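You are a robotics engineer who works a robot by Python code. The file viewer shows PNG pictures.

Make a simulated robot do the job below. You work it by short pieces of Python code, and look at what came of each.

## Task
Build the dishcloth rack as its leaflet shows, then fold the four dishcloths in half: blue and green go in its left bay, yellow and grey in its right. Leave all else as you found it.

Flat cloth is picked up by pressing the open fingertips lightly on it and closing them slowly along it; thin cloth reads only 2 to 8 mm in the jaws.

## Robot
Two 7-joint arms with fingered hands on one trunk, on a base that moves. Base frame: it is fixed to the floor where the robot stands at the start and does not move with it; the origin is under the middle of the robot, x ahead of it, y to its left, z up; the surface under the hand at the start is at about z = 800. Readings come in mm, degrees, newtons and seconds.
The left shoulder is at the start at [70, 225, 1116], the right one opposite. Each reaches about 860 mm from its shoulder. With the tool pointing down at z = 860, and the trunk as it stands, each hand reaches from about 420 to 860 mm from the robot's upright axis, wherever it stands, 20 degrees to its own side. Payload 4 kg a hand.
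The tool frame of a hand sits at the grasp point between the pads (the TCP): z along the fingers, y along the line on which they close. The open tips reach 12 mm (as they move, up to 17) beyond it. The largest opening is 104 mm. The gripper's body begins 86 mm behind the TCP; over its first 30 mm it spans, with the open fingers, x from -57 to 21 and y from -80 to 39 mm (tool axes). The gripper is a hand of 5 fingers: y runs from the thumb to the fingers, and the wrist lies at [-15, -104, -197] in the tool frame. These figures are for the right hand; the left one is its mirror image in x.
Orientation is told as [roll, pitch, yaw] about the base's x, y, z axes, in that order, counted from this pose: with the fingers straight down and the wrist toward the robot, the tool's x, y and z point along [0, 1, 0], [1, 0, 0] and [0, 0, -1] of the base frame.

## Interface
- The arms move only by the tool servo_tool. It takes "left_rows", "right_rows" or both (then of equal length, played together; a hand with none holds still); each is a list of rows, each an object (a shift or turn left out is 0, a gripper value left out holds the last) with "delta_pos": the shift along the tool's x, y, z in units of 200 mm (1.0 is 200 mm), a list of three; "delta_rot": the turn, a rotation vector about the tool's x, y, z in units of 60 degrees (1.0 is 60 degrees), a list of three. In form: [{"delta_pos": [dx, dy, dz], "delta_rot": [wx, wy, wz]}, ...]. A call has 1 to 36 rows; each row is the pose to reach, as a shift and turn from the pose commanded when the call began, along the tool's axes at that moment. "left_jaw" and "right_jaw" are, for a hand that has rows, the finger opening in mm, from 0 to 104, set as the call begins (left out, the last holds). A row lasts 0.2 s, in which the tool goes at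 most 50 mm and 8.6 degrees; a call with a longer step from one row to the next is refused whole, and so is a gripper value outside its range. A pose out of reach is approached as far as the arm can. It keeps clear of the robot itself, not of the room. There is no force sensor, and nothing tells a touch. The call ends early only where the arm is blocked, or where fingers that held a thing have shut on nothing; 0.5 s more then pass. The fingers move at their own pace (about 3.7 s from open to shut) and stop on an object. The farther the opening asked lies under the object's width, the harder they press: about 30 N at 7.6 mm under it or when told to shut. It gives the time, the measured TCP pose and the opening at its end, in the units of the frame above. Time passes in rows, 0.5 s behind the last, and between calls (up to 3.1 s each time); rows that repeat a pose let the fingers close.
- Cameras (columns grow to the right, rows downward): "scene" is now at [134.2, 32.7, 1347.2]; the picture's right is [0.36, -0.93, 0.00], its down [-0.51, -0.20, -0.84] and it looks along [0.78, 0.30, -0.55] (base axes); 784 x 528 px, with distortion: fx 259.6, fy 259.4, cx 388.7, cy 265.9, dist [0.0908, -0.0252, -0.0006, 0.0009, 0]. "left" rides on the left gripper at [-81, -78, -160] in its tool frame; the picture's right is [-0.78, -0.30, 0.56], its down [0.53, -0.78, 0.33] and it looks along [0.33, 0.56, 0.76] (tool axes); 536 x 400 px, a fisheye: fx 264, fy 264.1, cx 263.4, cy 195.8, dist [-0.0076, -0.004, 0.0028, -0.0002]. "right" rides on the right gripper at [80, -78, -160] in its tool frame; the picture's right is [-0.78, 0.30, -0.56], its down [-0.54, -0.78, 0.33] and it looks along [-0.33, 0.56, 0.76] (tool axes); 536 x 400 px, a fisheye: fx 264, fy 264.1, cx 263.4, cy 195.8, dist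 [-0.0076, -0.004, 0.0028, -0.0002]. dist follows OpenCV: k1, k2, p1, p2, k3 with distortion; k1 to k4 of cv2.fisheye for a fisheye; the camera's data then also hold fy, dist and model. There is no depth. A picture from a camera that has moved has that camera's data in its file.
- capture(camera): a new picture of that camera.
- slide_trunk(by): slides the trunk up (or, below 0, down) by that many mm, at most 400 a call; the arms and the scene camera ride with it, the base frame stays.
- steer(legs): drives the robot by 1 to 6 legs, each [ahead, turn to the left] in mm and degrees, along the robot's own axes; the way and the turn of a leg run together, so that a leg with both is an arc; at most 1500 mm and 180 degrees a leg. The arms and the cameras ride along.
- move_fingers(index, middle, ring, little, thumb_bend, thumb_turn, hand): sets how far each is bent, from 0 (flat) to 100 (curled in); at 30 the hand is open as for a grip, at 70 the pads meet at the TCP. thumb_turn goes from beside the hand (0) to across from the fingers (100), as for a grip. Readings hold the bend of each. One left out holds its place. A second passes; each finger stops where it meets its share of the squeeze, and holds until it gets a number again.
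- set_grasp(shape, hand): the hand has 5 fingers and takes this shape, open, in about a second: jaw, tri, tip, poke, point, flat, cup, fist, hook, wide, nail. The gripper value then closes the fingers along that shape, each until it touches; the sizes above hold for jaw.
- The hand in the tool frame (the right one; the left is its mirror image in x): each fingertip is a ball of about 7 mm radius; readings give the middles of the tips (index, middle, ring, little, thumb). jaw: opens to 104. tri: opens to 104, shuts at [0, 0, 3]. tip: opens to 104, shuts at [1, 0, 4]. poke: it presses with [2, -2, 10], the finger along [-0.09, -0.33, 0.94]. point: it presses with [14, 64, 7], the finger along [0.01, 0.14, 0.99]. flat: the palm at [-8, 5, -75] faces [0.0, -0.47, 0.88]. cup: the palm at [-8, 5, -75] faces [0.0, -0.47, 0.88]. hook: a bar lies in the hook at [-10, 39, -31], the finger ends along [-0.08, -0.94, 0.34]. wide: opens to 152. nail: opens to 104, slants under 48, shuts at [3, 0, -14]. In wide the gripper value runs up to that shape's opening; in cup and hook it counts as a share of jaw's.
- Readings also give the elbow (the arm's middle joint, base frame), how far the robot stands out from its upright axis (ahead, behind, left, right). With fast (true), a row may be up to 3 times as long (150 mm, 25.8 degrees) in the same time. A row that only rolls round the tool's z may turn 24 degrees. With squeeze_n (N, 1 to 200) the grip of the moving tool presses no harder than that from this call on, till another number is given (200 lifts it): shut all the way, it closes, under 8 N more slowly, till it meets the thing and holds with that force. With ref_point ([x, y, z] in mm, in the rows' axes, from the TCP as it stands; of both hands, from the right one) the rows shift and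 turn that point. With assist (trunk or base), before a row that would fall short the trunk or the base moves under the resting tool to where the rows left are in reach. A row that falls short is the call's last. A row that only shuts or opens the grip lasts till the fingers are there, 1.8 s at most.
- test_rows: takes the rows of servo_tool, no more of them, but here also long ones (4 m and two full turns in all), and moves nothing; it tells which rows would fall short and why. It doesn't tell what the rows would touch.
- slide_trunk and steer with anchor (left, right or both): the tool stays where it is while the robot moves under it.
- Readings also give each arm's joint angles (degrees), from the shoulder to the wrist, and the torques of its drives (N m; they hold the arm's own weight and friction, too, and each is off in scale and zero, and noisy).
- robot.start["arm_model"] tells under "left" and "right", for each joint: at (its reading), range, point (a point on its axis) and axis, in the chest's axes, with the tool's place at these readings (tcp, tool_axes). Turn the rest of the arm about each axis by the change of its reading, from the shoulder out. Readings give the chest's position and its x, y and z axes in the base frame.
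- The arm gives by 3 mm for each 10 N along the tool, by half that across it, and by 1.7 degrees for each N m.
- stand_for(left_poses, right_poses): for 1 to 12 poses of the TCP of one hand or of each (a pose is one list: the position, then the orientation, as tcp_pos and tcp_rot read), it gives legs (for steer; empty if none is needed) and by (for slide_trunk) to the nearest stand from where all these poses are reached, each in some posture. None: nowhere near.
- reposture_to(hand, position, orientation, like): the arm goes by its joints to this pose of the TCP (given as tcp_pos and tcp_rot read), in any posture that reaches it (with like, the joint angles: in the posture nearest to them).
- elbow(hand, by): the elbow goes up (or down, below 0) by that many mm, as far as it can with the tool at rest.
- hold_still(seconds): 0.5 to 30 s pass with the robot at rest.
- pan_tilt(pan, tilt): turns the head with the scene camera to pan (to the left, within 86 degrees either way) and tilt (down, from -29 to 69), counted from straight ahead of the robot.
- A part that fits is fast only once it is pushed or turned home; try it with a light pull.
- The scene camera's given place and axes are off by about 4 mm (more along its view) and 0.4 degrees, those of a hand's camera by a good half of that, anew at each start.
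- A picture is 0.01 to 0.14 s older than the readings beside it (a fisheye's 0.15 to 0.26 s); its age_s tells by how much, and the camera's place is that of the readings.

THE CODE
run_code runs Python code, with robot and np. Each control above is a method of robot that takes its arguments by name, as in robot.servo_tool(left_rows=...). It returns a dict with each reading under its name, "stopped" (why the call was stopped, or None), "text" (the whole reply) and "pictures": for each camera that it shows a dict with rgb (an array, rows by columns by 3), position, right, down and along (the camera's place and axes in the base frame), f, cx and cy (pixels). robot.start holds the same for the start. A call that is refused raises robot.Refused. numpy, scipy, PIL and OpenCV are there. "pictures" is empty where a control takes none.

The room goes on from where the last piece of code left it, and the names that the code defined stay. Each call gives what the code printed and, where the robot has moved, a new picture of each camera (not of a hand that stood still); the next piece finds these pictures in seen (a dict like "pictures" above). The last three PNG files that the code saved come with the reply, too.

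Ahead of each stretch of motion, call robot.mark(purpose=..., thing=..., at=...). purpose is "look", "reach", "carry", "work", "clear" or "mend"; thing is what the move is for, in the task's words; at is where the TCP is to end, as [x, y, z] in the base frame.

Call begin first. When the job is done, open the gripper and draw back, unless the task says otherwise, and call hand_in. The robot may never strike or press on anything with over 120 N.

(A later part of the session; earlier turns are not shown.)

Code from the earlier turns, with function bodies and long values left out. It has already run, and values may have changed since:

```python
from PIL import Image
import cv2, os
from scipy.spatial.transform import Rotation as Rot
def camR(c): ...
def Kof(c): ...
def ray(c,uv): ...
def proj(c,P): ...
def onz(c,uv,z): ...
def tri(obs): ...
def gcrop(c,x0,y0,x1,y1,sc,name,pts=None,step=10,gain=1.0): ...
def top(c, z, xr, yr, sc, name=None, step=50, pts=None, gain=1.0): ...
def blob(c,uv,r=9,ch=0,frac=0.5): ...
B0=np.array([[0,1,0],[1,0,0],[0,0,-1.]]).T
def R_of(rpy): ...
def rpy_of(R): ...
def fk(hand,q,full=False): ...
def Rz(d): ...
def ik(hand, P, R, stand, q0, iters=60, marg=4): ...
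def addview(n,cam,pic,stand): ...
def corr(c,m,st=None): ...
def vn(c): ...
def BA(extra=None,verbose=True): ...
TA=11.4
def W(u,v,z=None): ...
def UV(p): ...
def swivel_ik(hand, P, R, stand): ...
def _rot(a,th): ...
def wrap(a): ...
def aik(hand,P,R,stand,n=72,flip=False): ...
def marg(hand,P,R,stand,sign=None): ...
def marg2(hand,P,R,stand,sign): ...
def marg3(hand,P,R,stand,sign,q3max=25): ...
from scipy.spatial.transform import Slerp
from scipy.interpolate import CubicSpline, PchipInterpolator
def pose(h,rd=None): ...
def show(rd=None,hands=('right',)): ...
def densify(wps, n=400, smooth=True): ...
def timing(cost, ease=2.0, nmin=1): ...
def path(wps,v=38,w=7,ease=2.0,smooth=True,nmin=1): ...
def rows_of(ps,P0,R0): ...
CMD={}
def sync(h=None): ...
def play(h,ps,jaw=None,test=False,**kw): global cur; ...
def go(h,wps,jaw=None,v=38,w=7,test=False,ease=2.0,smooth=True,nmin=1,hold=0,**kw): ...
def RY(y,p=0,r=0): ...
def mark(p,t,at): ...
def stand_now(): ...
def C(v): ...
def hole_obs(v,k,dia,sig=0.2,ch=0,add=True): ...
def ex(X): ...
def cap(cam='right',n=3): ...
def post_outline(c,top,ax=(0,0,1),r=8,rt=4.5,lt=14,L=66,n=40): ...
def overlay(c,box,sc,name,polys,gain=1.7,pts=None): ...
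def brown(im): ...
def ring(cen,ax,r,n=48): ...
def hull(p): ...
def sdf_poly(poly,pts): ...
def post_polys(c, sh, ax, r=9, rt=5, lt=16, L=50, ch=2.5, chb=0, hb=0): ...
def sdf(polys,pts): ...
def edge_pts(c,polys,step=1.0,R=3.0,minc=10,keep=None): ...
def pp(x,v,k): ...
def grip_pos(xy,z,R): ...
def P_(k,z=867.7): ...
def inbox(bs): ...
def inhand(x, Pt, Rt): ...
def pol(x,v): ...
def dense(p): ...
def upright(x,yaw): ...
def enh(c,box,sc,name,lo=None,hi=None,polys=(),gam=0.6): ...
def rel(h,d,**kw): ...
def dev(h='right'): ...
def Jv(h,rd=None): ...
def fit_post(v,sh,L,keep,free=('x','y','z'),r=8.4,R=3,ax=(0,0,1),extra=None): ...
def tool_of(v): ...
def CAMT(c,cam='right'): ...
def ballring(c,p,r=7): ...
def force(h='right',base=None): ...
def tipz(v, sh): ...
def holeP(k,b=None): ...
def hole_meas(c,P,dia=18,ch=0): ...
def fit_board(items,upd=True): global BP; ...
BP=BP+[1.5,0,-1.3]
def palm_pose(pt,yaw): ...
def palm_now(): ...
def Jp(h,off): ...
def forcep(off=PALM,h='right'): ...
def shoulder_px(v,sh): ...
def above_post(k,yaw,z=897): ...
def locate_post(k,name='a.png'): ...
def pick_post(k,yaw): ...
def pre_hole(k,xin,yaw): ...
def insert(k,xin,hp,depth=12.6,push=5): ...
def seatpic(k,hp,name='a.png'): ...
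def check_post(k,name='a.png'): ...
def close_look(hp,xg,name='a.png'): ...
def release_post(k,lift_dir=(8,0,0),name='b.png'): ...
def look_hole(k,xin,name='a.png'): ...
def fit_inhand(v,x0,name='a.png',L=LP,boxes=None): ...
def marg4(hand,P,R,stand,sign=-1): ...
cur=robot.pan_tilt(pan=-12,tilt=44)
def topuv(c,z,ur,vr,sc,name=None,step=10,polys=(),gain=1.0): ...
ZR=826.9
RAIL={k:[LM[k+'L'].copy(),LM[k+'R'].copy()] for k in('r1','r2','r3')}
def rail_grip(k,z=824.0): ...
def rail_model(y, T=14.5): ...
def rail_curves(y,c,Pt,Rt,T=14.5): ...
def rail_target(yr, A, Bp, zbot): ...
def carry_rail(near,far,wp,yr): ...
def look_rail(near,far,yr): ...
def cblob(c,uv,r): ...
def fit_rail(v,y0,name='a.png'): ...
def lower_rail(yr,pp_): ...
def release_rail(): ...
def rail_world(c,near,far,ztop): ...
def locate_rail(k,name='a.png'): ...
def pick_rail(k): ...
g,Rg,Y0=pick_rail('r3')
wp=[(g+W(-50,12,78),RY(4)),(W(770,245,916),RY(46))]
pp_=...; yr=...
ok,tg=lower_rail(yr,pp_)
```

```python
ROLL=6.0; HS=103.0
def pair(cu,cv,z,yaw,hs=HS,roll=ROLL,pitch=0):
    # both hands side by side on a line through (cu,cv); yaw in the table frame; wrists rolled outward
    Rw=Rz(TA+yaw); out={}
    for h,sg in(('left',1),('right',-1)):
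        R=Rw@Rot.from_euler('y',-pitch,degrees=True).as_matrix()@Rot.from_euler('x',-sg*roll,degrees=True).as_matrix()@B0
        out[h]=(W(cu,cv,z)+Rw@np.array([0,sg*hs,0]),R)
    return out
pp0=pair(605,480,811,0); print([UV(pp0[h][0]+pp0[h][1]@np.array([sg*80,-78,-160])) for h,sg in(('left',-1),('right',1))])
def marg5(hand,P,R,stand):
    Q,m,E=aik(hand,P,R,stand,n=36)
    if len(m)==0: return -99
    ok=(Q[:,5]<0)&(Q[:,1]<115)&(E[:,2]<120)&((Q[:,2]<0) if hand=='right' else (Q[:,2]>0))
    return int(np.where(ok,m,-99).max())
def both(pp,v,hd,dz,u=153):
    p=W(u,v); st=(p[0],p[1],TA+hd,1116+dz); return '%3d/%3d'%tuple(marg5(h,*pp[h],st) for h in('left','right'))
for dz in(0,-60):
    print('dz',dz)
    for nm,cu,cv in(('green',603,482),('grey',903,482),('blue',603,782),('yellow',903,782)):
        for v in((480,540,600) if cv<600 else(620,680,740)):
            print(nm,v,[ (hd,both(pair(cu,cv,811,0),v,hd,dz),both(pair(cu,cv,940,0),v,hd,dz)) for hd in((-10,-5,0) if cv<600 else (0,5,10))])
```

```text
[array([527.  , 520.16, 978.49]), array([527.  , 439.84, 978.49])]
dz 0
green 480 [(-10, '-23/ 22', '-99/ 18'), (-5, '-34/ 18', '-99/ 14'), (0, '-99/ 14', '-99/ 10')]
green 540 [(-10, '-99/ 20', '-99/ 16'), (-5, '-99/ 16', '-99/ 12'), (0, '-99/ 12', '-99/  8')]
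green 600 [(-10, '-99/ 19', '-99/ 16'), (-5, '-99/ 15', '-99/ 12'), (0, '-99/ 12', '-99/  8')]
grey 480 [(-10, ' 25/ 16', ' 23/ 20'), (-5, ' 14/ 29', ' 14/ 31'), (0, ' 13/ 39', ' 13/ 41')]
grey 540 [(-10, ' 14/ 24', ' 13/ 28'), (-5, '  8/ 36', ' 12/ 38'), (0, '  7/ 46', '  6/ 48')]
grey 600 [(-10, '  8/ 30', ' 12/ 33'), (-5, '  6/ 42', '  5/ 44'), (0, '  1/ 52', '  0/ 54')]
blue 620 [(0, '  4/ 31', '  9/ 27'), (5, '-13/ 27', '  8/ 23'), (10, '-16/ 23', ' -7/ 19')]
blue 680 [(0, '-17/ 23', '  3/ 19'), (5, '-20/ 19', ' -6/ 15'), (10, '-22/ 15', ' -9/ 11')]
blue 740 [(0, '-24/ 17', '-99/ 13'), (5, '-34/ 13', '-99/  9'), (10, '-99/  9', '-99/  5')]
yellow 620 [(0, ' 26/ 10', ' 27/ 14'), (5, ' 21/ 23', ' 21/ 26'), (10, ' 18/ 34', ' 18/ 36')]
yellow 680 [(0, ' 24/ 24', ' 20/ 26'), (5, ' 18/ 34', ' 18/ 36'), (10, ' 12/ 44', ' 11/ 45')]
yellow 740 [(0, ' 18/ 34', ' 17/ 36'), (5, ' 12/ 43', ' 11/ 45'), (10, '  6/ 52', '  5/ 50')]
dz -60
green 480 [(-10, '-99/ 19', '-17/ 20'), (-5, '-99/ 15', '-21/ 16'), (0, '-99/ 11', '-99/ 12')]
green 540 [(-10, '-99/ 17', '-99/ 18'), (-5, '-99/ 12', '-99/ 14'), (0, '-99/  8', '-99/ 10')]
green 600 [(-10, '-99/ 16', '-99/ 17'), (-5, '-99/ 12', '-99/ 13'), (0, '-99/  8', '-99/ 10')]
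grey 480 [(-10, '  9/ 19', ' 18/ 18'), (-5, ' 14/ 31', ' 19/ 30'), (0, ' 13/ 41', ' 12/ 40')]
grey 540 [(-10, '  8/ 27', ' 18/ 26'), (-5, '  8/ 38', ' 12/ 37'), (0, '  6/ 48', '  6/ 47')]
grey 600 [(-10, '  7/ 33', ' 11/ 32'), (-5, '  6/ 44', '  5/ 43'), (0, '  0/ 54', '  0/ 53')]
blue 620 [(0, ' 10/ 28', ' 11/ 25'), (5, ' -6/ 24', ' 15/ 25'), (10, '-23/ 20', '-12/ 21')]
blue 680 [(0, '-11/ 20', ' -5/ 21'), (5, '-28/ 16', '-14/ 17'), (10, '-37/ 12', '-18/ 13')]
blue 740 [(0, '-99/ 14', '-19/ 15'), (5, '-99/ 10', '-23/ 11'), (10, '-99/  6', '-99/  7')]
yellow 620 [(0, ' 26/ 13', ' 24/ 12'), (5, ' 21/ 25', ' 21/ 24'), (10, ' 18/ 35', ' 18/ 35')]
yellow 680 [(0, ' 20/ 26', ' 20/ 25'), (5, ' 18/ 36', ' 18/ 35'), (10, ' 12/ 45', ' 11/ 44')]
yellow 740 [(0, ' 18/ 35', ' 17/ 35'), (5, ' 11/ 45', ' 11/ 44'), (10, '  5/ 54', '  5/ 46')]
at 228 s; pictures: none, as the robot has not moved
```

```python
bc=UV(BP[:2]); print(bc,BP[2]-TA)
for dz in(0,-60):
  for nm,vc in(('left bay',bc[1]+92.5),('right bay',bc[1]-92.5)):
    print('dz',dz,nm)
    for v in((480,540,600,680,740) if nm[0]=='l' else (420,480,540)):
        print('  ',v,[(hd,both(pair(bc[0],vc+110,950,-90),v,hd,dz),both(pair(bc[0],vc-25,835,-90),v,hd,dz)) for hd in(-30,-45,-60,-70)])
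```

```text
[630.83  98.38   0.  ] -0.3459876453189139
dz 0 left bay
   480 [(-30, '  0/  6', '  7/ 13'), (-45, '  2/  5', ' 18/ 18'), (-60, ' 35/ -8', ' 13/  7'), (-70, ' 29/-17', ' 45/ -3')]
   540 [(-30, '  1/  3', '  7/ 19'), (-45, '  0/  7', ' 24/ 24'), (-60, ' 37/  0', ' 20/ 13'), (-70, ' 36/-10', ' 31/  1')]
   600 [(-30, ' 12/  8', '-99/ 26'), (-45, '  5/ 13', ' 20/ 29'), (-60, ' 21/  6', ' 26/ 17'), (-70, ' 42/ -4', ' 28/  3')]
   680 [(-30, '  5/ 16', '-99/ 29'), (-45, ' 14/ 21', '-99/ 33'), (-60, '  8/ 13', ' 30/ 20'), (-70, ' 28/  1', ' 32/  4')]
   740 [(-30, '-99/ 14', '-99/ 30'), (-45, ' 20/ 27', '-99/ 35'), (-60, ' 14/ 18', '-99/ 20'), (-70, ' 16/  4', ' 34/  0')]
dz 0 right bay
   420 [(-30, ' 12/  9', '-99/ 26'), (-45, '  5/ 14', ' 20/ 29'), (-60, ' 19/  6', ' 26/ 17'), (-70, ' 42/ -4', ' 29/  4')]
   480 [(-30, '  7/ 15', '-99/ 27'), (-45, ' 12/ 20', '-99/ 32'), (-60, '  7/ 12', ' 31/ 20'), (-70, ' 34/  0', ' 30/  4')]
   540 [(-30, '-99/ 21', '-99/ 29'), (-45, ' 21/ 26', '-99/ 33'), (-60, ' 13/ 17', '-99/ 20'), (-70, ' 15/  3', ' 37/  2')]
dz -60 left bay
   480 [(-30, ' -4/ -4', ' 11/ 16'), (-45, ' -2/  0', '  4/ 20'), (-60, ' 37/ -7', '  9/  7'), (-70, ' 22/-16', ' 43/ -3')]
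   540 [(-30, ' -2/ -7', '  6/ 23'), (-45, ' -4/ -1', ' 18/ 25'), (-60, ' 40/  0', ' 11/ 13'), (-70, ' 31/ -9', ' 20/  1')]
   600 [(-30, '  8/ -1', '-99/ 24'), (-45, '  0/  4', ' 20/ 29'), (-60, ' 17/  6', ' 12/ 17'), (-70, ' 44/ -4', ' 18/  4')]
   680 [(-30, '  5/  6', '-99/ 26'), (-45, '  7/ 12', '-99/ 30'), (-60, '  5/ 13', ' 29/ 21'), (-70, ' 27/  1', ' 25/  5')]
   740 [(-30, '-99/ 12', '-99/ 27'), (-45, ' 20/ 18', '-99/ 33'), (-60, '  8/ 17', '-99/ 21'), (-70, ' 13/  4', ' 34/  2')]
dz -60 right bay
   420 [(-30, '  8/ -1', '-99/ 25'), (-45, '  1/  4', ' 20/ 29'), (-60, ' 16/  7', ' 13/ 17'), (-70, ' 44/ -3', ' 18/  4')]
   480 [(-30, '  6/  4', '-99/ 24'), (-45, '  5/ 10', '-99/ 29'), (-60, '  5/ 12', ' 26/ 20'), (-70, ' 33/  0', ' 23/  5')]
   540 [(-30, '-99/ 10', '-99/ 29'), (-45, ' 17/ 16', '-99/ 33'), (-60, '  8/ 16', ' 16/ 21'), (-70, ' 13/  3', ' 30/  3')]
at 228 s; pictures: none, as the robot has not moved
```

```python
def marg5(hand,P,R,stand):
    Q,m,E=aik(hand,P,R,stand,n=36)
    if len(m)==0: return -99
    ok=(Q[:,5]<0)&(Q[:,1]<115)&(E[:,2]<120)&(Q[:,2]<10)
    return int(np.where(ok,m,-99).max())
dz=0
for nm,cu,cv in(('green',603,482),('grey',903,482),('blue',603,782),('yellow',903,782)):
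    for v in((440,480,520,560) if cv<600 else(640,680,720)):
        print(nm,v,[ (hd,both(pair(cu,cv,811,0),v,hd,dz),both(pair(cu,cv,960,0),v,hd,dz)) for hd in((-10,-5,0) if cv<600 else (0,5,10))])
for nm,vc in(('left bay',bc[1]+92.5),('right bay',bc[1]-92.5)):
    print('dz',dz,nm)
    for v in((480,540,600,680,740) if nm[0]=='l' else (400,440,480,520)):
        print('  ',v,[(hd,both(pair(bc[0],vc+110,950,-90),v,hd,dz),both(pair(bc[0],vc-25,835,-90),v,hd,dz)) for hd in(-40,-50,-60,-70)])
```

```text
green 440 [(-10, '  5/ 25', '  1/ 22'), (-5, '  8/ 21', '  4/ 18'), (0, ' 12/ 17', '  8/ 13')]
green 480 [(-10, '  6/ 22', '  2/ 19'), (-5, ' 10/ 18', '  6/ 15'), (0, ' 14/ 14', ' 10/ 10')]
green 520 [(-10, '  9/ 20', '  5/ 17'), (-5, ' 13/ 16', '  9/ 13'), (0, ' 17/ 12', ' 13/  9')]
green 560 [(-10, ' 12/ 19', '  9/ 16'), (-5, ' 16/ 15', ' 13/ 12'), (0, ' 20/ 11', ' 17/  8')]
grey 440 [(-10, ' 61/  6', ' 51/ 13'), (-5, ' 54/ 23', ' 53/ 25'), (0, ' 44/ 34', ' 46/ 35')]
grey 480 [(-10, ' 58/ 16', ' 52/ 20'), (-5, ' 49/ 29', ' 51/ 31'), (0, ' 40/ 39', ' 41/ 41')]
grey 520 [(-10, ' 53/ 22', ' 49/ 25'), (-5, ' 44/ 34', ' 45/ 36'), (0, ' 34/ 44', ' 36/ 46')]
grey 560 [(-10, ' 47/ 27', ' 49/ 30'), (-5, ' 38/ 38', ' 40/ 40'), (0, ' 28/ 48', ' 30/ 50')]
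blue 640 [(0, ' 12/ 28', '  9/ 25'), (5, ' 16/ 24', ' 13/ 21'), (10, ' 20/ 20', ' 16/ 16')]
blue 680 [(0, ' 12/ 23', '  8/ 20'), (5, ' 15/ 19', ' 12/ 15'), (10, ' 19/ 15', ' 16/ 11')]
blue 720 [(0, ' 12/ 19', '  8/ 15'), (5, ' 15/ 15', ' 12/ 11'), (10, ' 20/ 11', ' 16/  7')]
yellow 640 [(0, ' 51/ 15', ' 54/ 18'), (5, ' 42/ 27', ' 46/ 29'), (10, ' 28/ 37', ' 35/ 39')]
yellow 680 [(0, ' 51/ 24', ' 52/ 26'), (5, ' 41/ 34', ' 43/ 36'), (10, ' 29/ 44', ' 32/ 45')]
yellow 720 [(0, ' 47/ 31', ' 48/ 33'), (5, ' 37/ 40', ' 39/ 42'), (10, ' 25/ 49', ' 28/ 48')]
dz 0 left bay
   480 [(-40, ' 49/  9', ' 57/ 19'), (-50, ' 41/  1', ' 61/ 16'), (-60, ' 35/ -8', ' 52/  7'), (-70, ' 32/-17', ' 45/ -3')]
   540 [(-40, ' 52/  9', ' 46/ 25'), (-50, ' 48/  8', ' 63/ 22'), (-60, ' 41/  0', ' 61/ 13'), (-70, ' 36/-10', ' 54/  1')]
   600 [(-40, ' 55/ 14', ' 30/ 26'), (-50, ' 55/ 12', ' 52/ 27'), (-60, ' 48/  6', ' 61/ 17'), (-70, ' 42/ -4', ' 64/  3')]
   680 [(-40, ' 46/ 14', '-99/ 30'), (-50, ' 54/ 20', '-99/ 33'), (-60, ' 56/ 13', ' 41/ 20'), (-70, ' 53/  1', ' 57/  4')]
   740 [(-40, ' 31/ 21', '-99/ 35'), (-50, ' 53/ 26', '-99/ 35'), (-60, ' 56/ 18', '-99/ 20'), (-70, ' 54/  4', ' 34/  0')]
dz 0 right bay
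   400 [(-40, ' 54/ 13', ' 35/ 27'), (-50, ' 54/ 13', ' 55/ 26'), (-60, ' 46/  4', ' 61/ 16'), (-70, ' 40/ -6', ' 61/  3')]
   440 [(-40, ' 56/ 17', '-99/ 27'), (-50, ' 55/ 15', ' 44/ 28'), (-60, ' 51/  8', ' 60/ 18'), (-70, ' 45/ -2', ' 64/  4')]
   480 [(-40, ' 49/ 13', '-99/ 31'), (-50, ' 54/ 19', ' 21/ 31'), (-60, ' 56/ 12', ' 47/ 20'), (-70, ' 50/  0', ' 62/  4')]
   520 [(-40, ' 41/ 17', '-99/ 31'), (-50, ' 53/ 23', '-99/ 34'), (-60, ' 57/ 15', ' 28/ 20'), (-70, ' 54/  2', ' 49/  3')]
at 228 s; pictures: none, as the robot has not moved
```

```python
def path2(wl,wr,v=38,w=7,ease=2.0,smooth=True,nmin=1):
    # wl, wr: equally long waypoint lists (start included); the hands stay in step
    def seg(wp): return np.array([max(np.linalg.norm(wp[i+1][0]-wp[i][0])/v,np.degrees(Rot.from_matrix(wp[i+1][1]@wp[i][1].T).magnitude())/w,1e-4) for i in range(len(wp)-1)])
    t=np.r_[0,np.cumsum(np.maximum(seg(wl),seg(wr)))]; tt=np.linspace(0,t[-1],500); D=[]
    for wp in(wl,wr):
        Ps=np.array([a[0] for a in wp]); Rs=Rot.from_matrix(np.array([a[1] for a in wp]))
        P=PchipInterpolator(t,Ps)(tt) if smooth and len(wp)>2 else np.stack([np.interp(tt,t,Ps[:,i]) for i in range(3)],1)
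        D.append((P,Slerp(t,Rs)(tt)))
    c=np.max([np.maximum(np.linalg.norm(np.diff(P,axis=0),axis=1)/v,np.degrees((R[1:]*R[:-1].inv()).magnitude())/w) for P,R in D],0)+1e-9
    ii=timing(np.r_[0,np.cumsum(c)],ease,nmin); k=np.arange(len(tt)); out=[]
    for P,R in D:
        out.append(list(zip(np.stack([np.interp(ii,k,P[:,i]) for i in range(3)],1),Slerp(k,R)(np.clip(ii,0,k[-1])).as_matrix())))
    return out
def go2(pairs,jaw=None,v=38,w=7,test=False,ease=2.0,smooth=True,nmin=1,hold=0,**kw):
    global cur
    pl,pr=path2([CMD['left']]+[p['left'] for p in pairs],[CMD['right']]+[p['right'] for p in pairs],v,w,ease,smooth,nmin)
    pl+=[pl[-1]]*hold; pr+=[pr[-1]]*hold
    if test:
        ii=np.linspace(0,len(pl)-1,min(36,len(pl))).astype(int)
        t=robot.test_rows(left_rows=rows_of([pl[i] for i in ii],*CMD['left']),right_rows=rows_of([pr[i] for i in ii],*CMD['right']))
        print(t['text'].split('\n')[0][:700] if t['text'].startswith('every') else t['text'][:900]); return t['text'].startswith('every')
    for i in range(0,len(pl),36):
        a=dict(left_rows=rows_of(pl[i:i+36],*CMD['left']),right_rows=rows_of(pr[i:i+36],*CMD['right']),**kw)
        if jaw is not None and i==0: a['left_jaw']=a['right_jaw']=float(jaw)
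        cur=robot.servo_tool(**a); CMD['left']=pl[i:i+36][-1]; CMD['right']=pr[i:i+36][-1]
        if cur['stopped']: print('STOPPED',cur['stopped']); sync(); break
    return cur
def dev2():
    for h in('left','right'):
        P,R=pose(h); print(h,UV(P),'dev',UV(P-CMD[h][0]),'w',cur[h+'_grip_width'],'q',np.round(cur[h+'_joint angles']).astype(int))
    print('t',cur['t'],cur['stopped'])
def stand_uv(): st=stand_now(); q=UV(st[:2]); return q[0],q[1],st[2]-TA
def ahead(d,z,**kw):
    u,v,hd=stand_uv(); return pair(u+d*np.cos(np.radians(hd)),v+d*np.sin(np.radians(hd)),z,hd,**kw)
rdy=ahead(500,950); mid={'left':((CMD['left'][0]+rdy['left'][0])/2,rdy['left'][1]),'right':(CMD['right'][0]+[0,0,30],RY(72))}
print(stand_uv(),{h:UV(rdy[h][0]) for h in rdy})
go2([mid,rdy],test=True)
```

```text
(np.float64(152.92882186108687), np.float64(197.87636403618288), np.float64(12.986579833144164)) {'left': array([616.99, 410.6 , 950.  ]), 'right': array([663.29, 209.87, 950.  ])}
every row is in reach
at 228 s; pictures: scene
```

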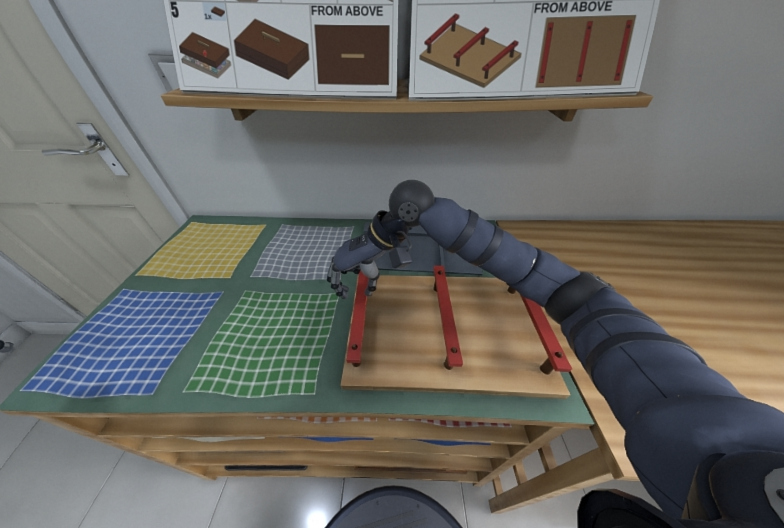

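```python
mark('reach','green dishcloth',W(603,379,811))
go2([mid,rdy],jaw=80,v=40,w=7.5); 
cur=robot.set_grasp(shape='jaw',hand='right'); dev2()
u,v,hd=stand_uv()
cur=robot.steer(legs=[[0,90.3-hd],[488-v,0],[0,-90.3]]); sync(); print(cur['stopped'],stand_uv())
cur=robot.pan_tilt(pan=-8,tilt=46); dev2()
```

```text
left [617.25 410.19 949.7 ] dev [ 0.26 -0.42 -0.3 ] w 80.3 q [  58   32  -48  124   42 -105   64]
right [663.58 209.37 950.1 ] dev [ 0.29 -0.5   0.1 ] w 103.0 q [  61   35  -52  124   45 -102   67]
t 232.4 None
stopped in leg 1: the robot was blocked (the scanner: something stands in the base's way); the commanded pose is now the measured one (np.float64(152.92882186108687), np.float64(197.87636403618288), np.float64(79.5167459153337))
left [142.87 708.03 950.2 ] dev [-0.1   0.02  0.  ] w 80.3 q [  58   32  -48  124   42 -105   64]
right [345.81 670.78 950.1 ] dev [-0.1   0.02  0.  ] w 98.3 q [  61   35  -52  124   45 -102   67]
t 240.9 None
at 241 s; pictures: scene, right, left
```

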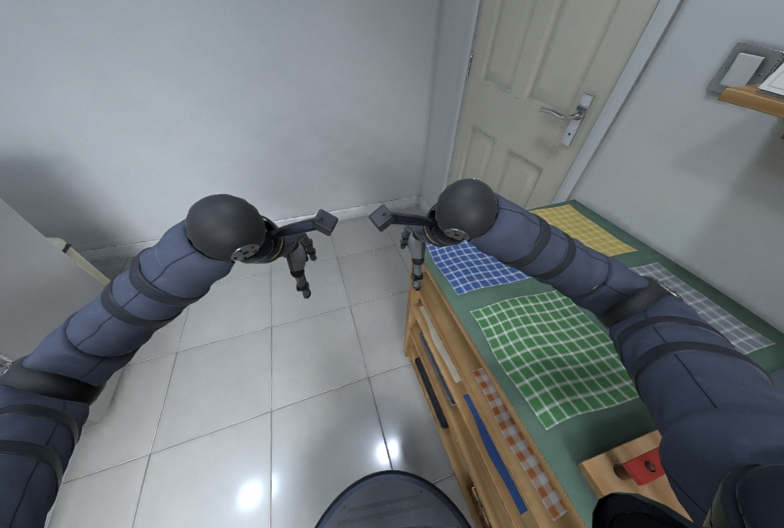

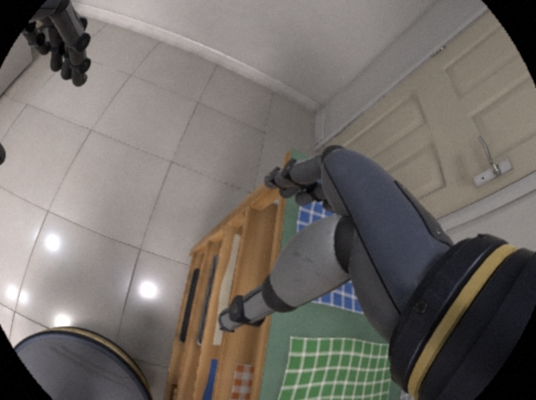

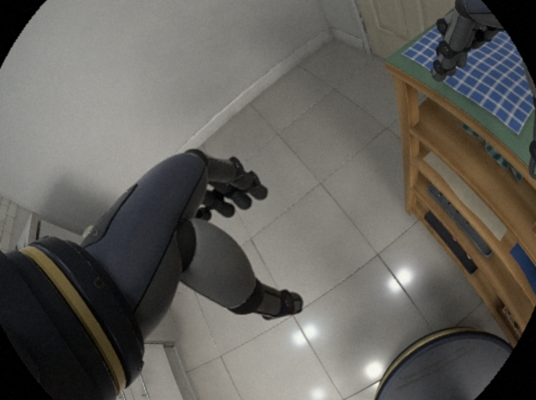

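```python
mark('reach','green dishcloth',W(603,379,811))
cur=robot.steer(legs=[[-80,-40],[0,50.5],[318,0],[63,-90]]); sync(); print(cur['stopped'],stand_uv()); dev2()
```

```text
None (np.float64(140.6304314388533), np.float64(496.0906487259381), np.float64(4.2526192904388065))
left [631.75 635.37 950.  ] dev [0. 0. 0.] w 80.3 q [  58   32  -48  124   42 -105   64]
right [647.06 429.99 949.9 ] dev [0. 0. 0.] w 98.3 q [  61   35  -52  124   44 -102   67]
t 251.0 None
at 251 s; pictures: scene, right, left
```

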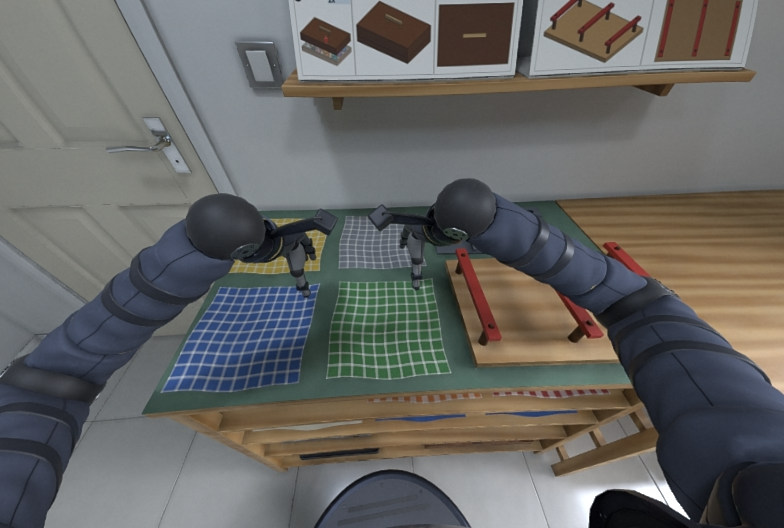

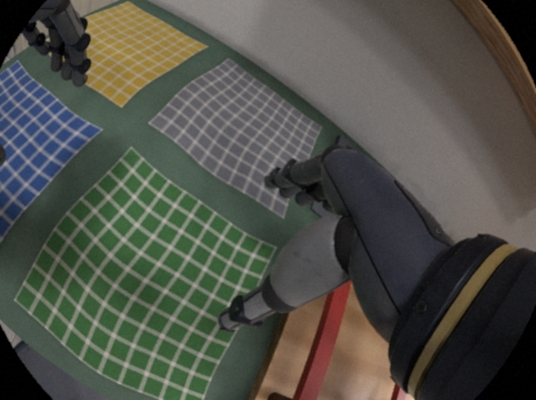

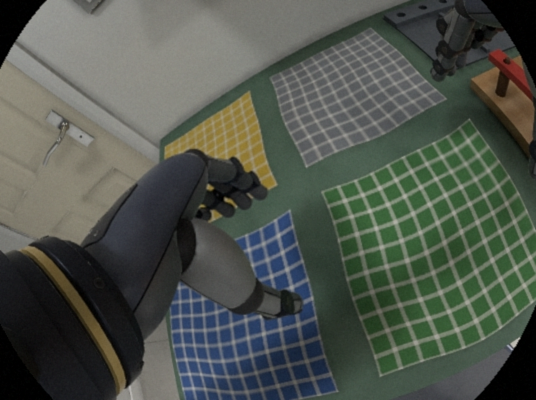

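```python
addview('Rg','right',cap('right',2),3); addview('Lg','left',cap('left',2),3)
a=topuv(C('Rg'),802,(460,750),(335,630),3,None,step=25,gain=1.2); b=topuv(C('Lg'),802,(460,750),(335,630),3,None,step=25,gain=1.2)
Image.fromarray(np.hstack([np.array(a),np.array(b)])).save('a.png')
for z in(800,802,804):
    A_=topuv(C('Rg'),z,(520,700),(450,590),3,None,step=0)[...,0].astype(np.float32); B_=topuv(C('Lg'),z,(520,700),(450,590),3,None,step=0)[...,0].astype(np.float32)
    print(z,np.array(cv2.phaseCorrelate(A_,B_,cv2.createHanningWindow(A_.shape[::-1],cv2.CV_32F))[0])/3)
print(cur['left_fingertips'],cur['right_fingertips'])
```

```text
800 [-0.65 -0.32]
802 [-1.27 -0.57]
804 [-1.92 -0.07]
[[-5.9, 47.4, 3.7], [10.7, 47.2, 3.8], [27.0, 48.3, -0.4], [43.0, 47.9, -14.7], [-0.2, -47.9, 3.0]] [[6.2, 56.3, 3.0], [-10.2, 59.6, 3.4], [-27.5, 58.6, -0.1], [-42.6, 55.8, -17.9], [0.2, -60.4, 1.3]]
at 251 s; pictures: a.png
```

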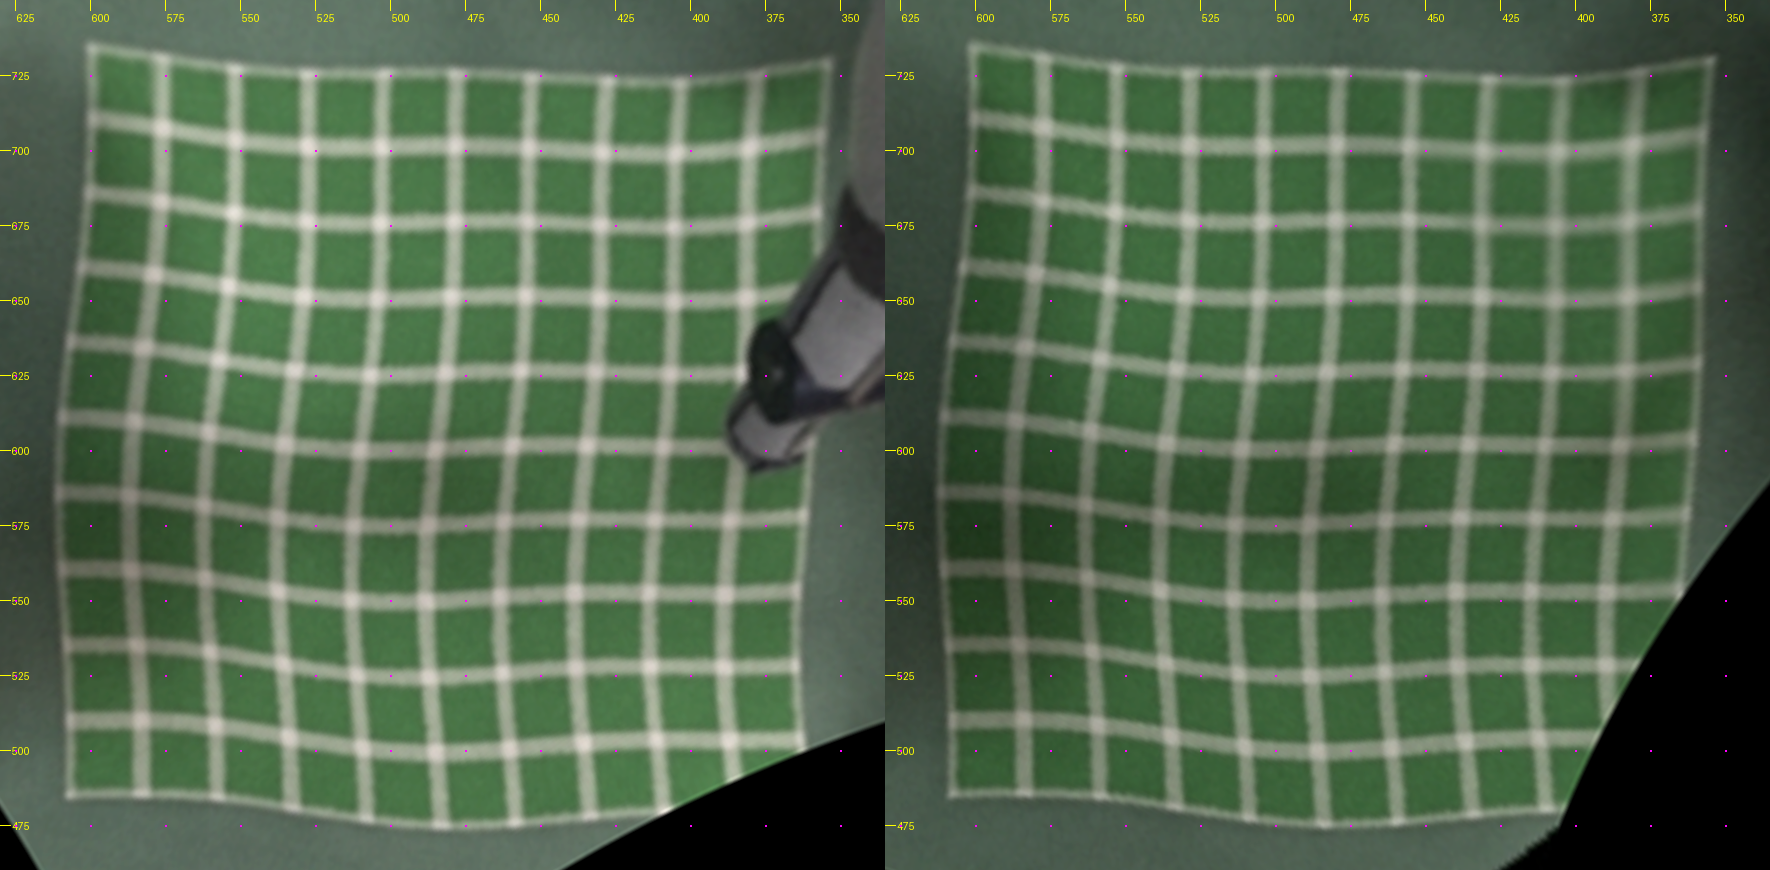

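```python
ROLL=4.0; HS=100.0
def pair(cu,cv,z,yaw,hs=None,roll=None,pitch=0):
    hs=HS if hs is None else hs; roll=ROLL if roll is None else roll
    Rw=Rz(TA+yaw); out={}
    for h,sg in(('left',1),('right',-1)):
        R=Rw@Rot.from_euler('y',-pitch,degrees=True).as_matrix()@Rot.from_euler('x',-sg*roll,degrees=True).as_matrix()@B0
        out[h]=(W(cu,cv,z)+Rw@np.array([0,sg*hs,0]),R)
    return out
CL={'green':(605.3,483,-1.3),'grey':(905.3,483,-1.3),'blue':(605.8,782,-1.3),'yellow':(905.3,782,-1.3)}
cu,cv,cy=CL['green']
mark('reach','green dishcloth',pair(cu,cv,811,cy)['right'][0])
wp=[pair(cu+5,cv+6,865,cy),pair(cu,cv,822,cy)]
if go2(wp+[pair(cu,cv,810,cy)],test=True):
    go2(wp,jaw=80,v=30); dev2()
    tq0={h:np.array(cur[h+'_joint torques']) for h in('left','right')}
    go2([pair(cu,cv,810.5,cy)],v=4,hold=1); dev2()
    print({h:force(h,tq0[h]) for h in tq0})
```

```text
every row is in reach
left [607.21 582.98 822.5 ] dev [-0.36  0.01  0.5 ] w 80.3 q [ 45  30 -62 122  24 -93  66]
right [602.82 383.11 821.3 ] dev [-0.21  0.08 -0.7 ] w 81.4 q [ 43  46 -60 132  26 -92  75]
t 252.8 None
left [607.13 583.1  812.6 ] dev [-0.44  0.13  2.1 ] w 80.6 q [ 45  30 -63 122  23 -91  66]
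right [603.23 383.64 812.9 ] dev [0.2  0.61 2.4 ] w 80.6 q [ 42  46 -61 131  24 -91  75]
t 254.5 None
{'left': array([-1.45,  1.38, -2.9 ]), 'right': array([ 0.08,  0.11, -4.85])}
at 254 s; pictures: scene, right, left
```

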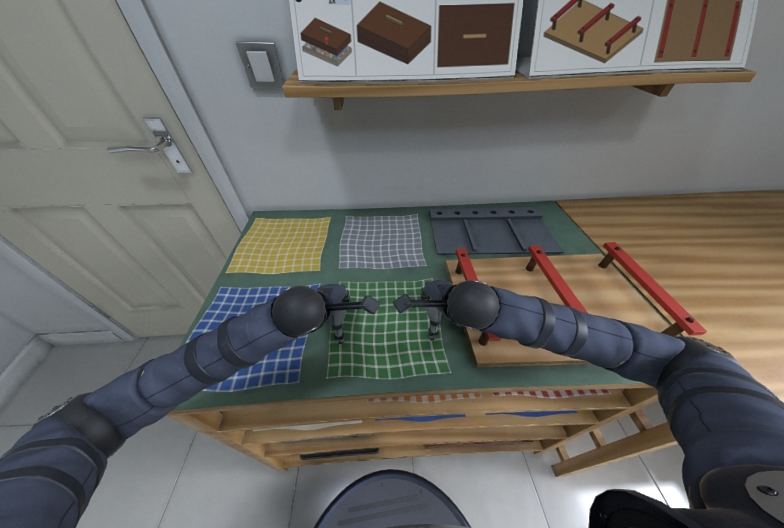

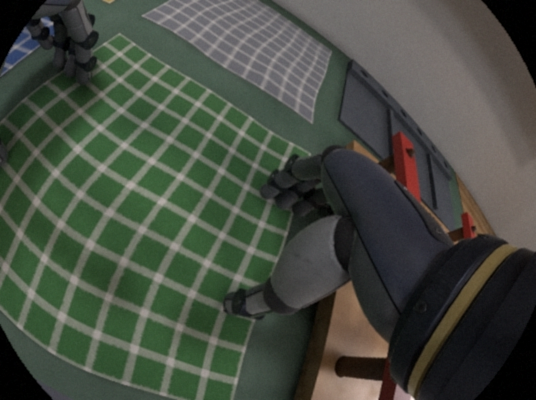

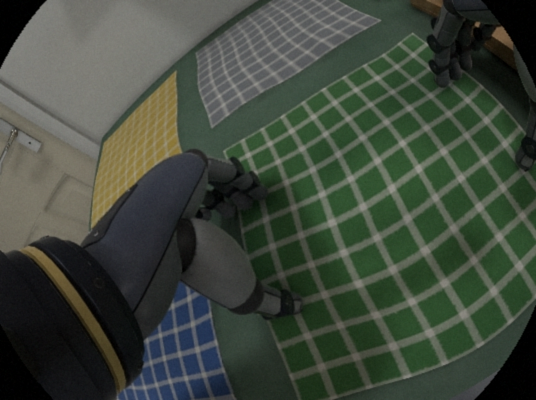

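```python
mark('work','pinch the green dishcloth along its centre line',CMD['right'][0])
def hold2(n,jaw=None,**kw):
    global cur
    a=dict(left_rows=rows_of([CMD['left']]*n,*CMD['left']),right_rows=rows_of([CMD['right']]*n,*CMD['right']),**kw)
    if jaw is not None: a['left_jaw']=a['right_jaw']=float(jaw)
    cur=robot.servo_tool(**a)
    if cur['stopped']: print('STOPPED',cur['stopped'])
hold2(4,jaw=48,squeeze_n=15); dev2(); print(cur['left_fingertips'],cur['right_fingertips'])
addview('S','scene',cap('scene',2),3); topuv(C('S'),802,(450,760),(320,650),3,'a.png',step=25,gain=1.3)
```

```text
STOPPED stopped in row 3 (right hand): the held thing left the tool; the commanded pose is now the measured one
left [608.25 582.57 812.6 ] dev [ 0.68 -0.41  2.1 ] w 34.6 q [ 45  30 -63 122  23 -91  66]
right [605.23 382.42 813.4 ] dev [ 2.2  -0.61  2.9 ] w 45.4 q [ 42  46 -61 131  24 -90  75]
t 256.5 stopped in row 3 (right hand): the held thing left the tool; the commanded pose is now the measured one
[[-6.4, 16.4, 3.2], [11.4, 32.3, 2.7], [27.3, 20.8, -0.3], [43.1, 22.7, -11.6], [-0.4, -18.2, 2.7]] [[6.9, 31.3, 3.4], [-11.3, 23.2, 3.4], [-27.5, 31.0, 0.8], [-42.1, 34.6, -11.9], [0.0, -32.2, 3.2]]
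at 257 s; pictures: scene, right, left, a.png
```

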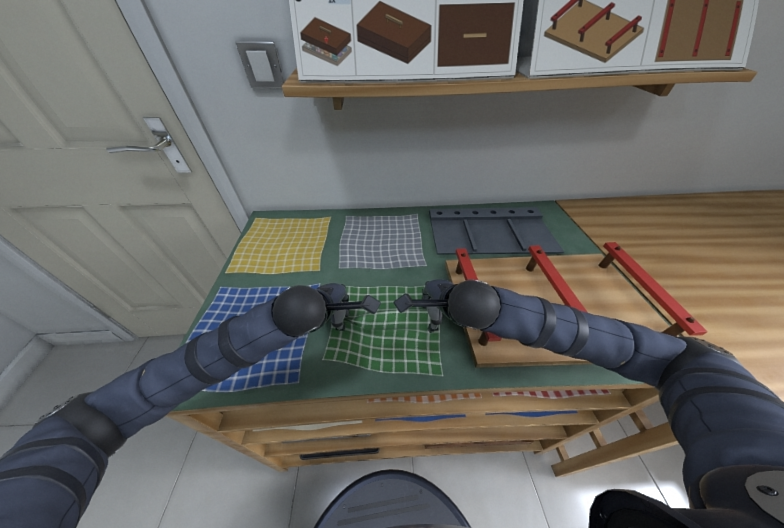

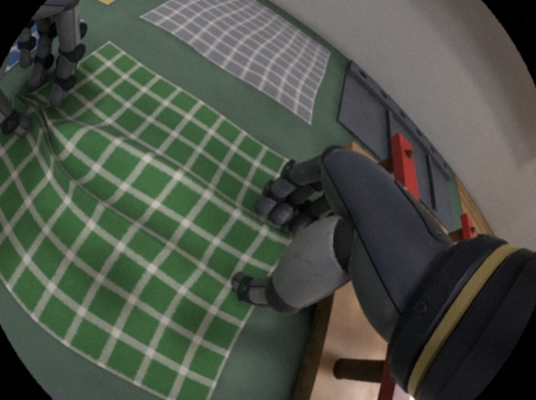

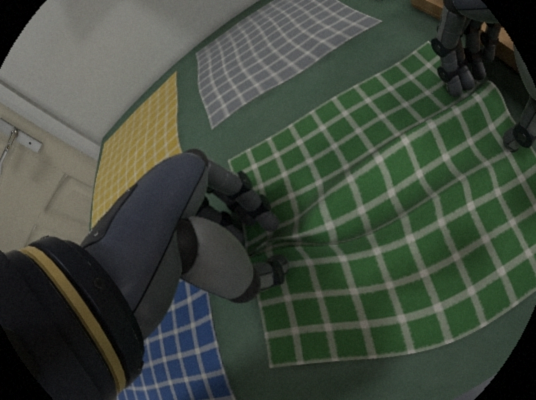

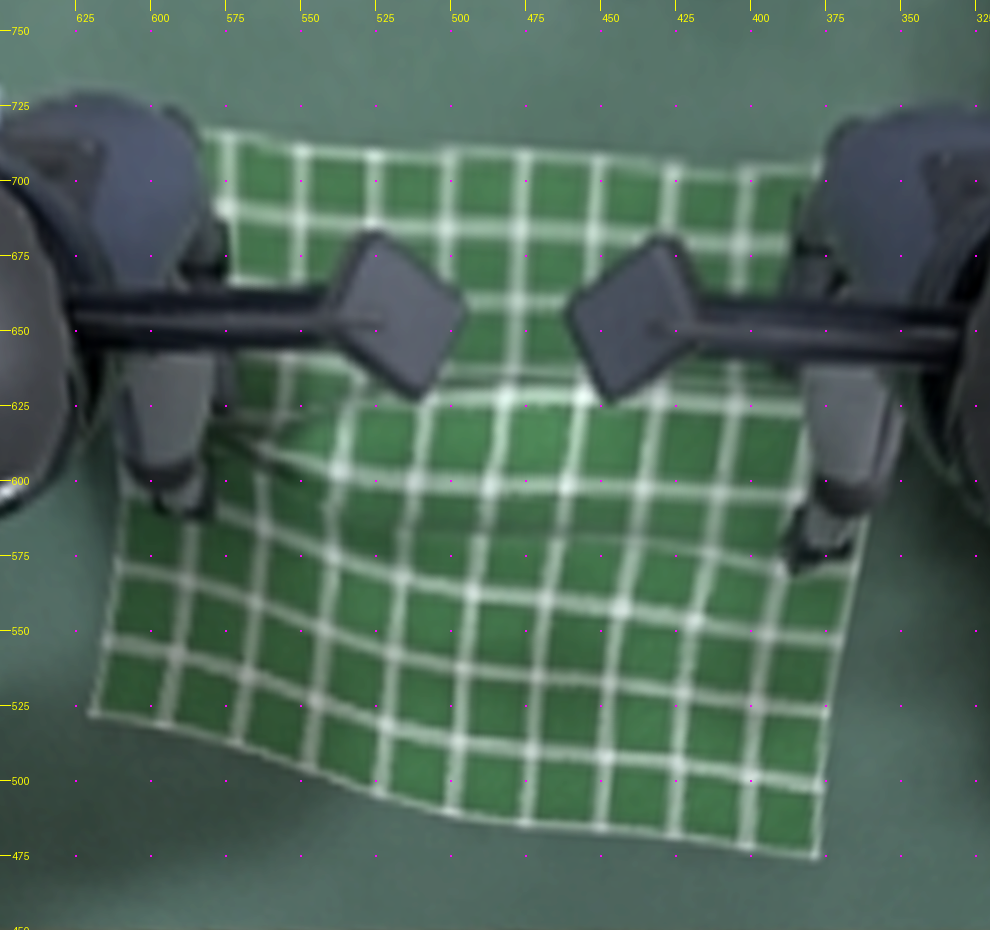

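```python
sync()
mark('mend','green dishcloth: set the right hand again',W(590,385,811))
pr=lambda z:pair(590.5,385+HS,z,-1.3,roll=2,pitch=1.0)['right']
P,R=CMD['right']
go('right',[(P+[0,0,9],R)],v=6)
go('right',[pr(822)],jaw=66,v=8,hold=2)
tqr=np.array(cur['right_joint torques'])
go('right',[pr(809.5)],v=4,hold=1); dev2(); print(force('right',tqr),cur['right_fingertips'],cur['right_tcp_rot'])
addview('S','scene',cap('scene',2),3); topuv(C('S'),802,(450,760),(320,650),3,'a.png',step=25,gain=1.3)
addview('T','right',cap('right',2),3); topuv(C('T'),802,(450,760),(320,650),3,'b.png',step=25,gain=1.6)
```

```text
left [607.84 583.06 813.2 ] dev [-0.41  0.49  0.6 ] w 48.2 q [ 45  30 -63 122  23 -91  66]
right [588.19 385.44 813.  ] dev [-0.04  0.42  3.5 ] w 66.6 q [ 42  45 -62 133  22 -95  76]
t 261.4 None
[ 0.56  1.71 -7.25] [[5.8, 39.5, 3.8], [-11.3, 39.3, 4.7], [-27.9, 40.3, 0.5], [-43.2, 42.1, -12.5], [-0.8, -40.8, 3.5]] [2.3, -0.7, 10.1]
at 261 s; pictures: scene, right, left, a.png, b.png
```

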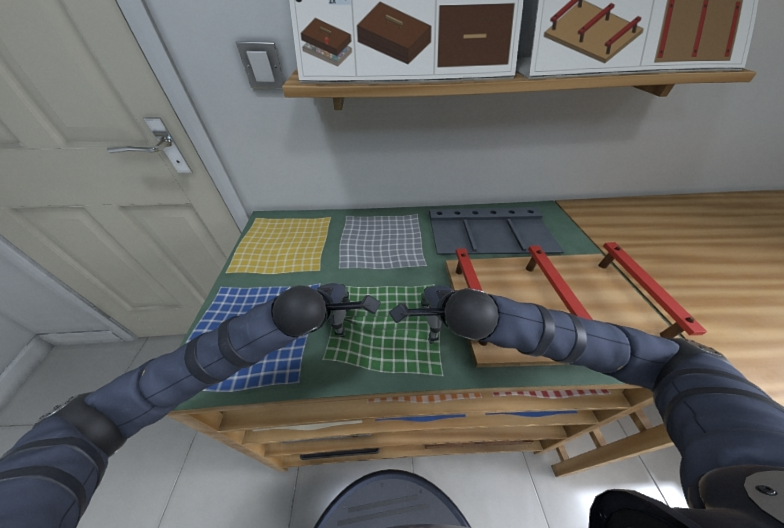

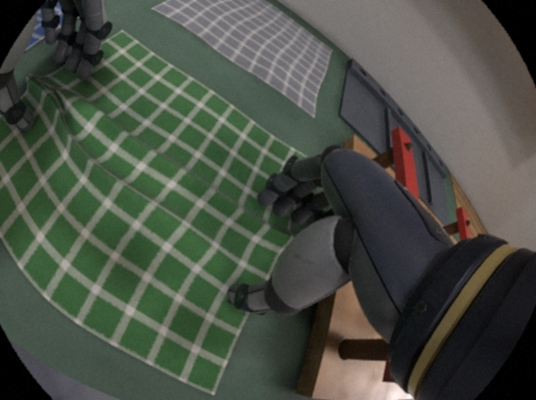

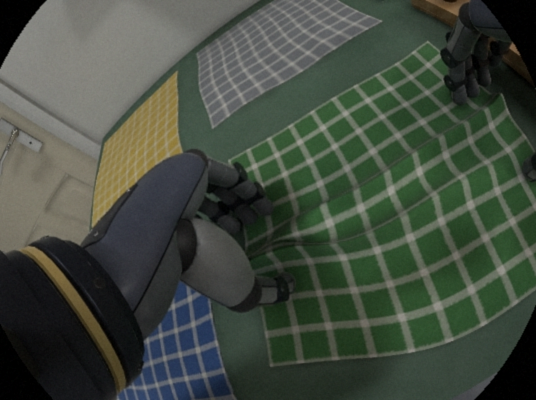

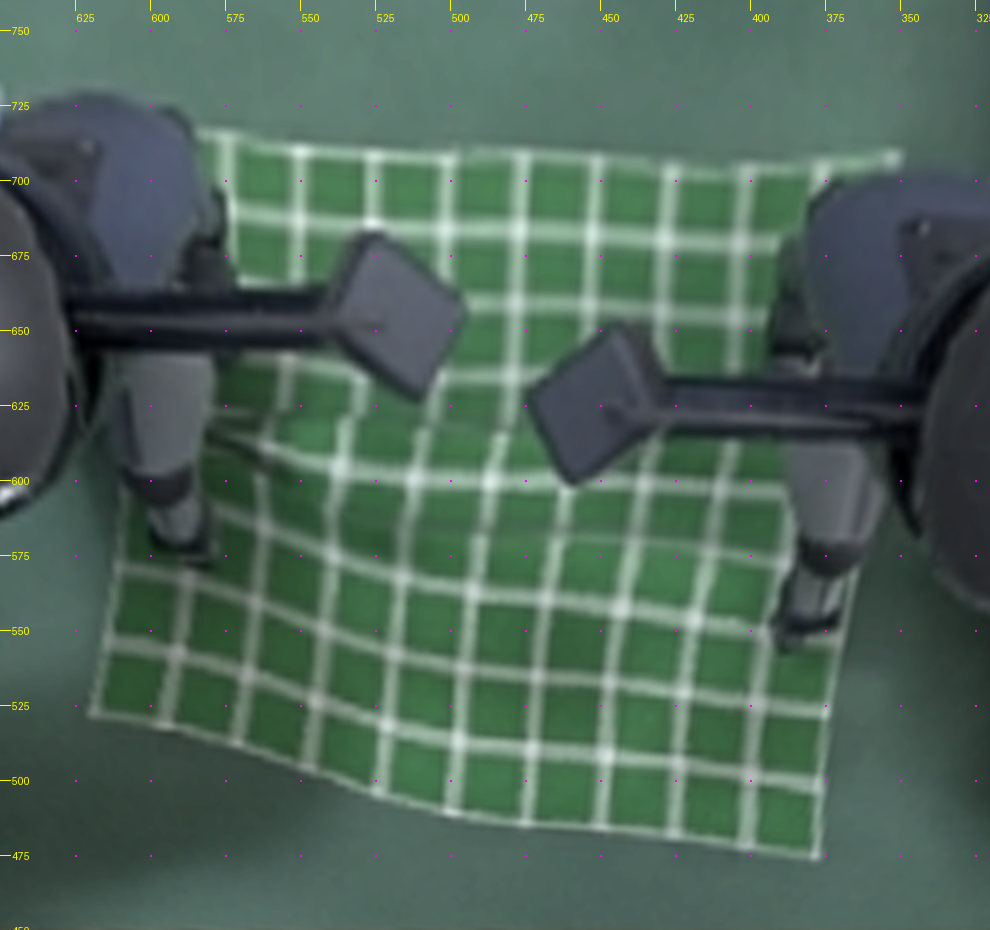

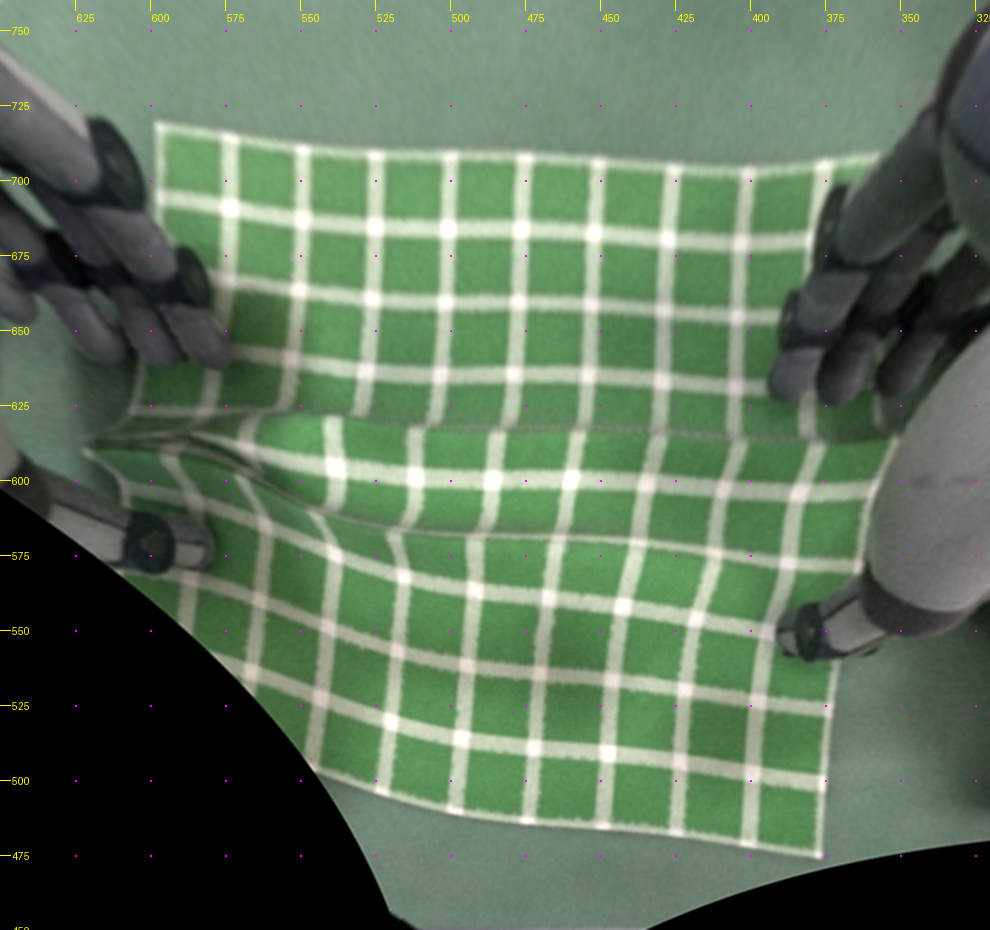

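```python
show()
print(stand_uv())
```

```text
right uv [588.19 385.44 813.  ] rot [ 2.3 -0.7 -1.3] w 66.6 q [ 42.  45. -62. 133.  22. -95.  76.]
t 261.4 stopped None
(np.float64(139.78691729704218), np.float64(495.9546932458548), np.float64(4.312429922815602))
at 261 s; pictures: none, as the robot has not moved
```

```python
ps=cap('scene',3); pl_=cap('left',3); pr_=cap('right',3)
Image.fromarray(ps['rgb']).resize((1568,1056),Image.BICUBIC).save('s.png')
Image.fromarray(np.hstack([pl_['rgb'],pr_['rgb']])).resize((1608,600),Image.BICUBIC).save('h.png')
addview('g0','scene',ps,stand_now())
topuv(C('g0'),803,(450,790),(320,660),3,'t.png',step=20,gain=1.2)
dev2(); print(CMD)
print(cur['text'])
```

```text
left [607.84 583.06 813.2 ] dev [-0.41  0.49  0.6 ] w 48.2 q [ 45  30 -63 122  23 -91  66]
right [588.19 385.44 813.  ] dev [-0.04  0.42  3.5 ] w 66.6 q [ 42  45 -62 133  22 -95  76]
t 261.4 None
{'left': (array([481.1, 691.3, 812.6]), array([[-0.18,  0.98,  0.02],
       [ 0.98,  0.18, -0.07],
       [-0.07,  0.01, -1.  ]])), 'right': (array([500.52, 493.7 , 809.5 ]), array([[-0.18,  0.98,  0.01],
       [ 0.98,  0.18,  0.04],
       [ 0.03,  0.02, -1.  ]]))}
t: 261.4
left_tcp_pos: [480.6, 691.7, 813.2]
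left_tcp_rot: [-4.1, -0.6, 10.4]
left_grip_width: 48.2
left_shape: jaw
left_bend: [52.0, 51.0, 52.0, 51.0, 50.0, 100.0]
left_fingertips: [[-5.7, 30.4, 4.1], [11.5, 31.9, 4.7], [26.4, 30.6, -0.2], [42.8, 34.1, -11.9], [-0.1, -31.9, 3.0]]
left_joint angles: [45.0, 30.0, -62.9, 121.8, 22.9, -91.4, 66.3]
left_joint torques: [12.58, 0.2, 4.32, 3.38, -0.31, 0.18, -0.26]
left_elbow: [213.0, 952.0, 916.0]
right_tcp_pos: [500.4, 494.1, 813.0]
right_tcp_rot: [2.3, -0.7, 10.1]
right_grip_width: 66.6
right_shape: jaw
right_bend: [45.0, 45.0, 45.0, 45.0, 44.0, 99.0]
right_fingertips: [[5.8, 39.5, 3.8], [-11.3, 39.3, 4.7], [-27.9, 40.3, 0.5], [-43.2, 42.1, -12.5], [-0.8, -40.8, 3.5]]
right_joint angles: [41.5, 45.0, -62.0, 133.4, 22.4, -94.6, 76.0]
right_joint torques: [7.84, 3.18, 3.59, 1.73, -0.11, -0.05, 0.03]
right_elbow: [392.0, 150.0, 940.0]
right joints allow a turn about the tool's z of: [80.0, -250.0]
trunk travel left (down, up): [-613.0, 327.0]
robot x, y, heading: [37.9, 511.5, 15.6]
stands out: [540.0, 270.0, 450.0, 520.0]
chest position: [39.0, 513.8, 1117.9]
chest axes: [[0.9626, 0.2708, 0.0007], [-0.2708, 0.9626, -0.0001], [-0.0007, -0.0001, 1.0]]
head pan, tilt: [-8.0, 45.9]
at 261 s; pictures: s.png, h.png, t.png
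```

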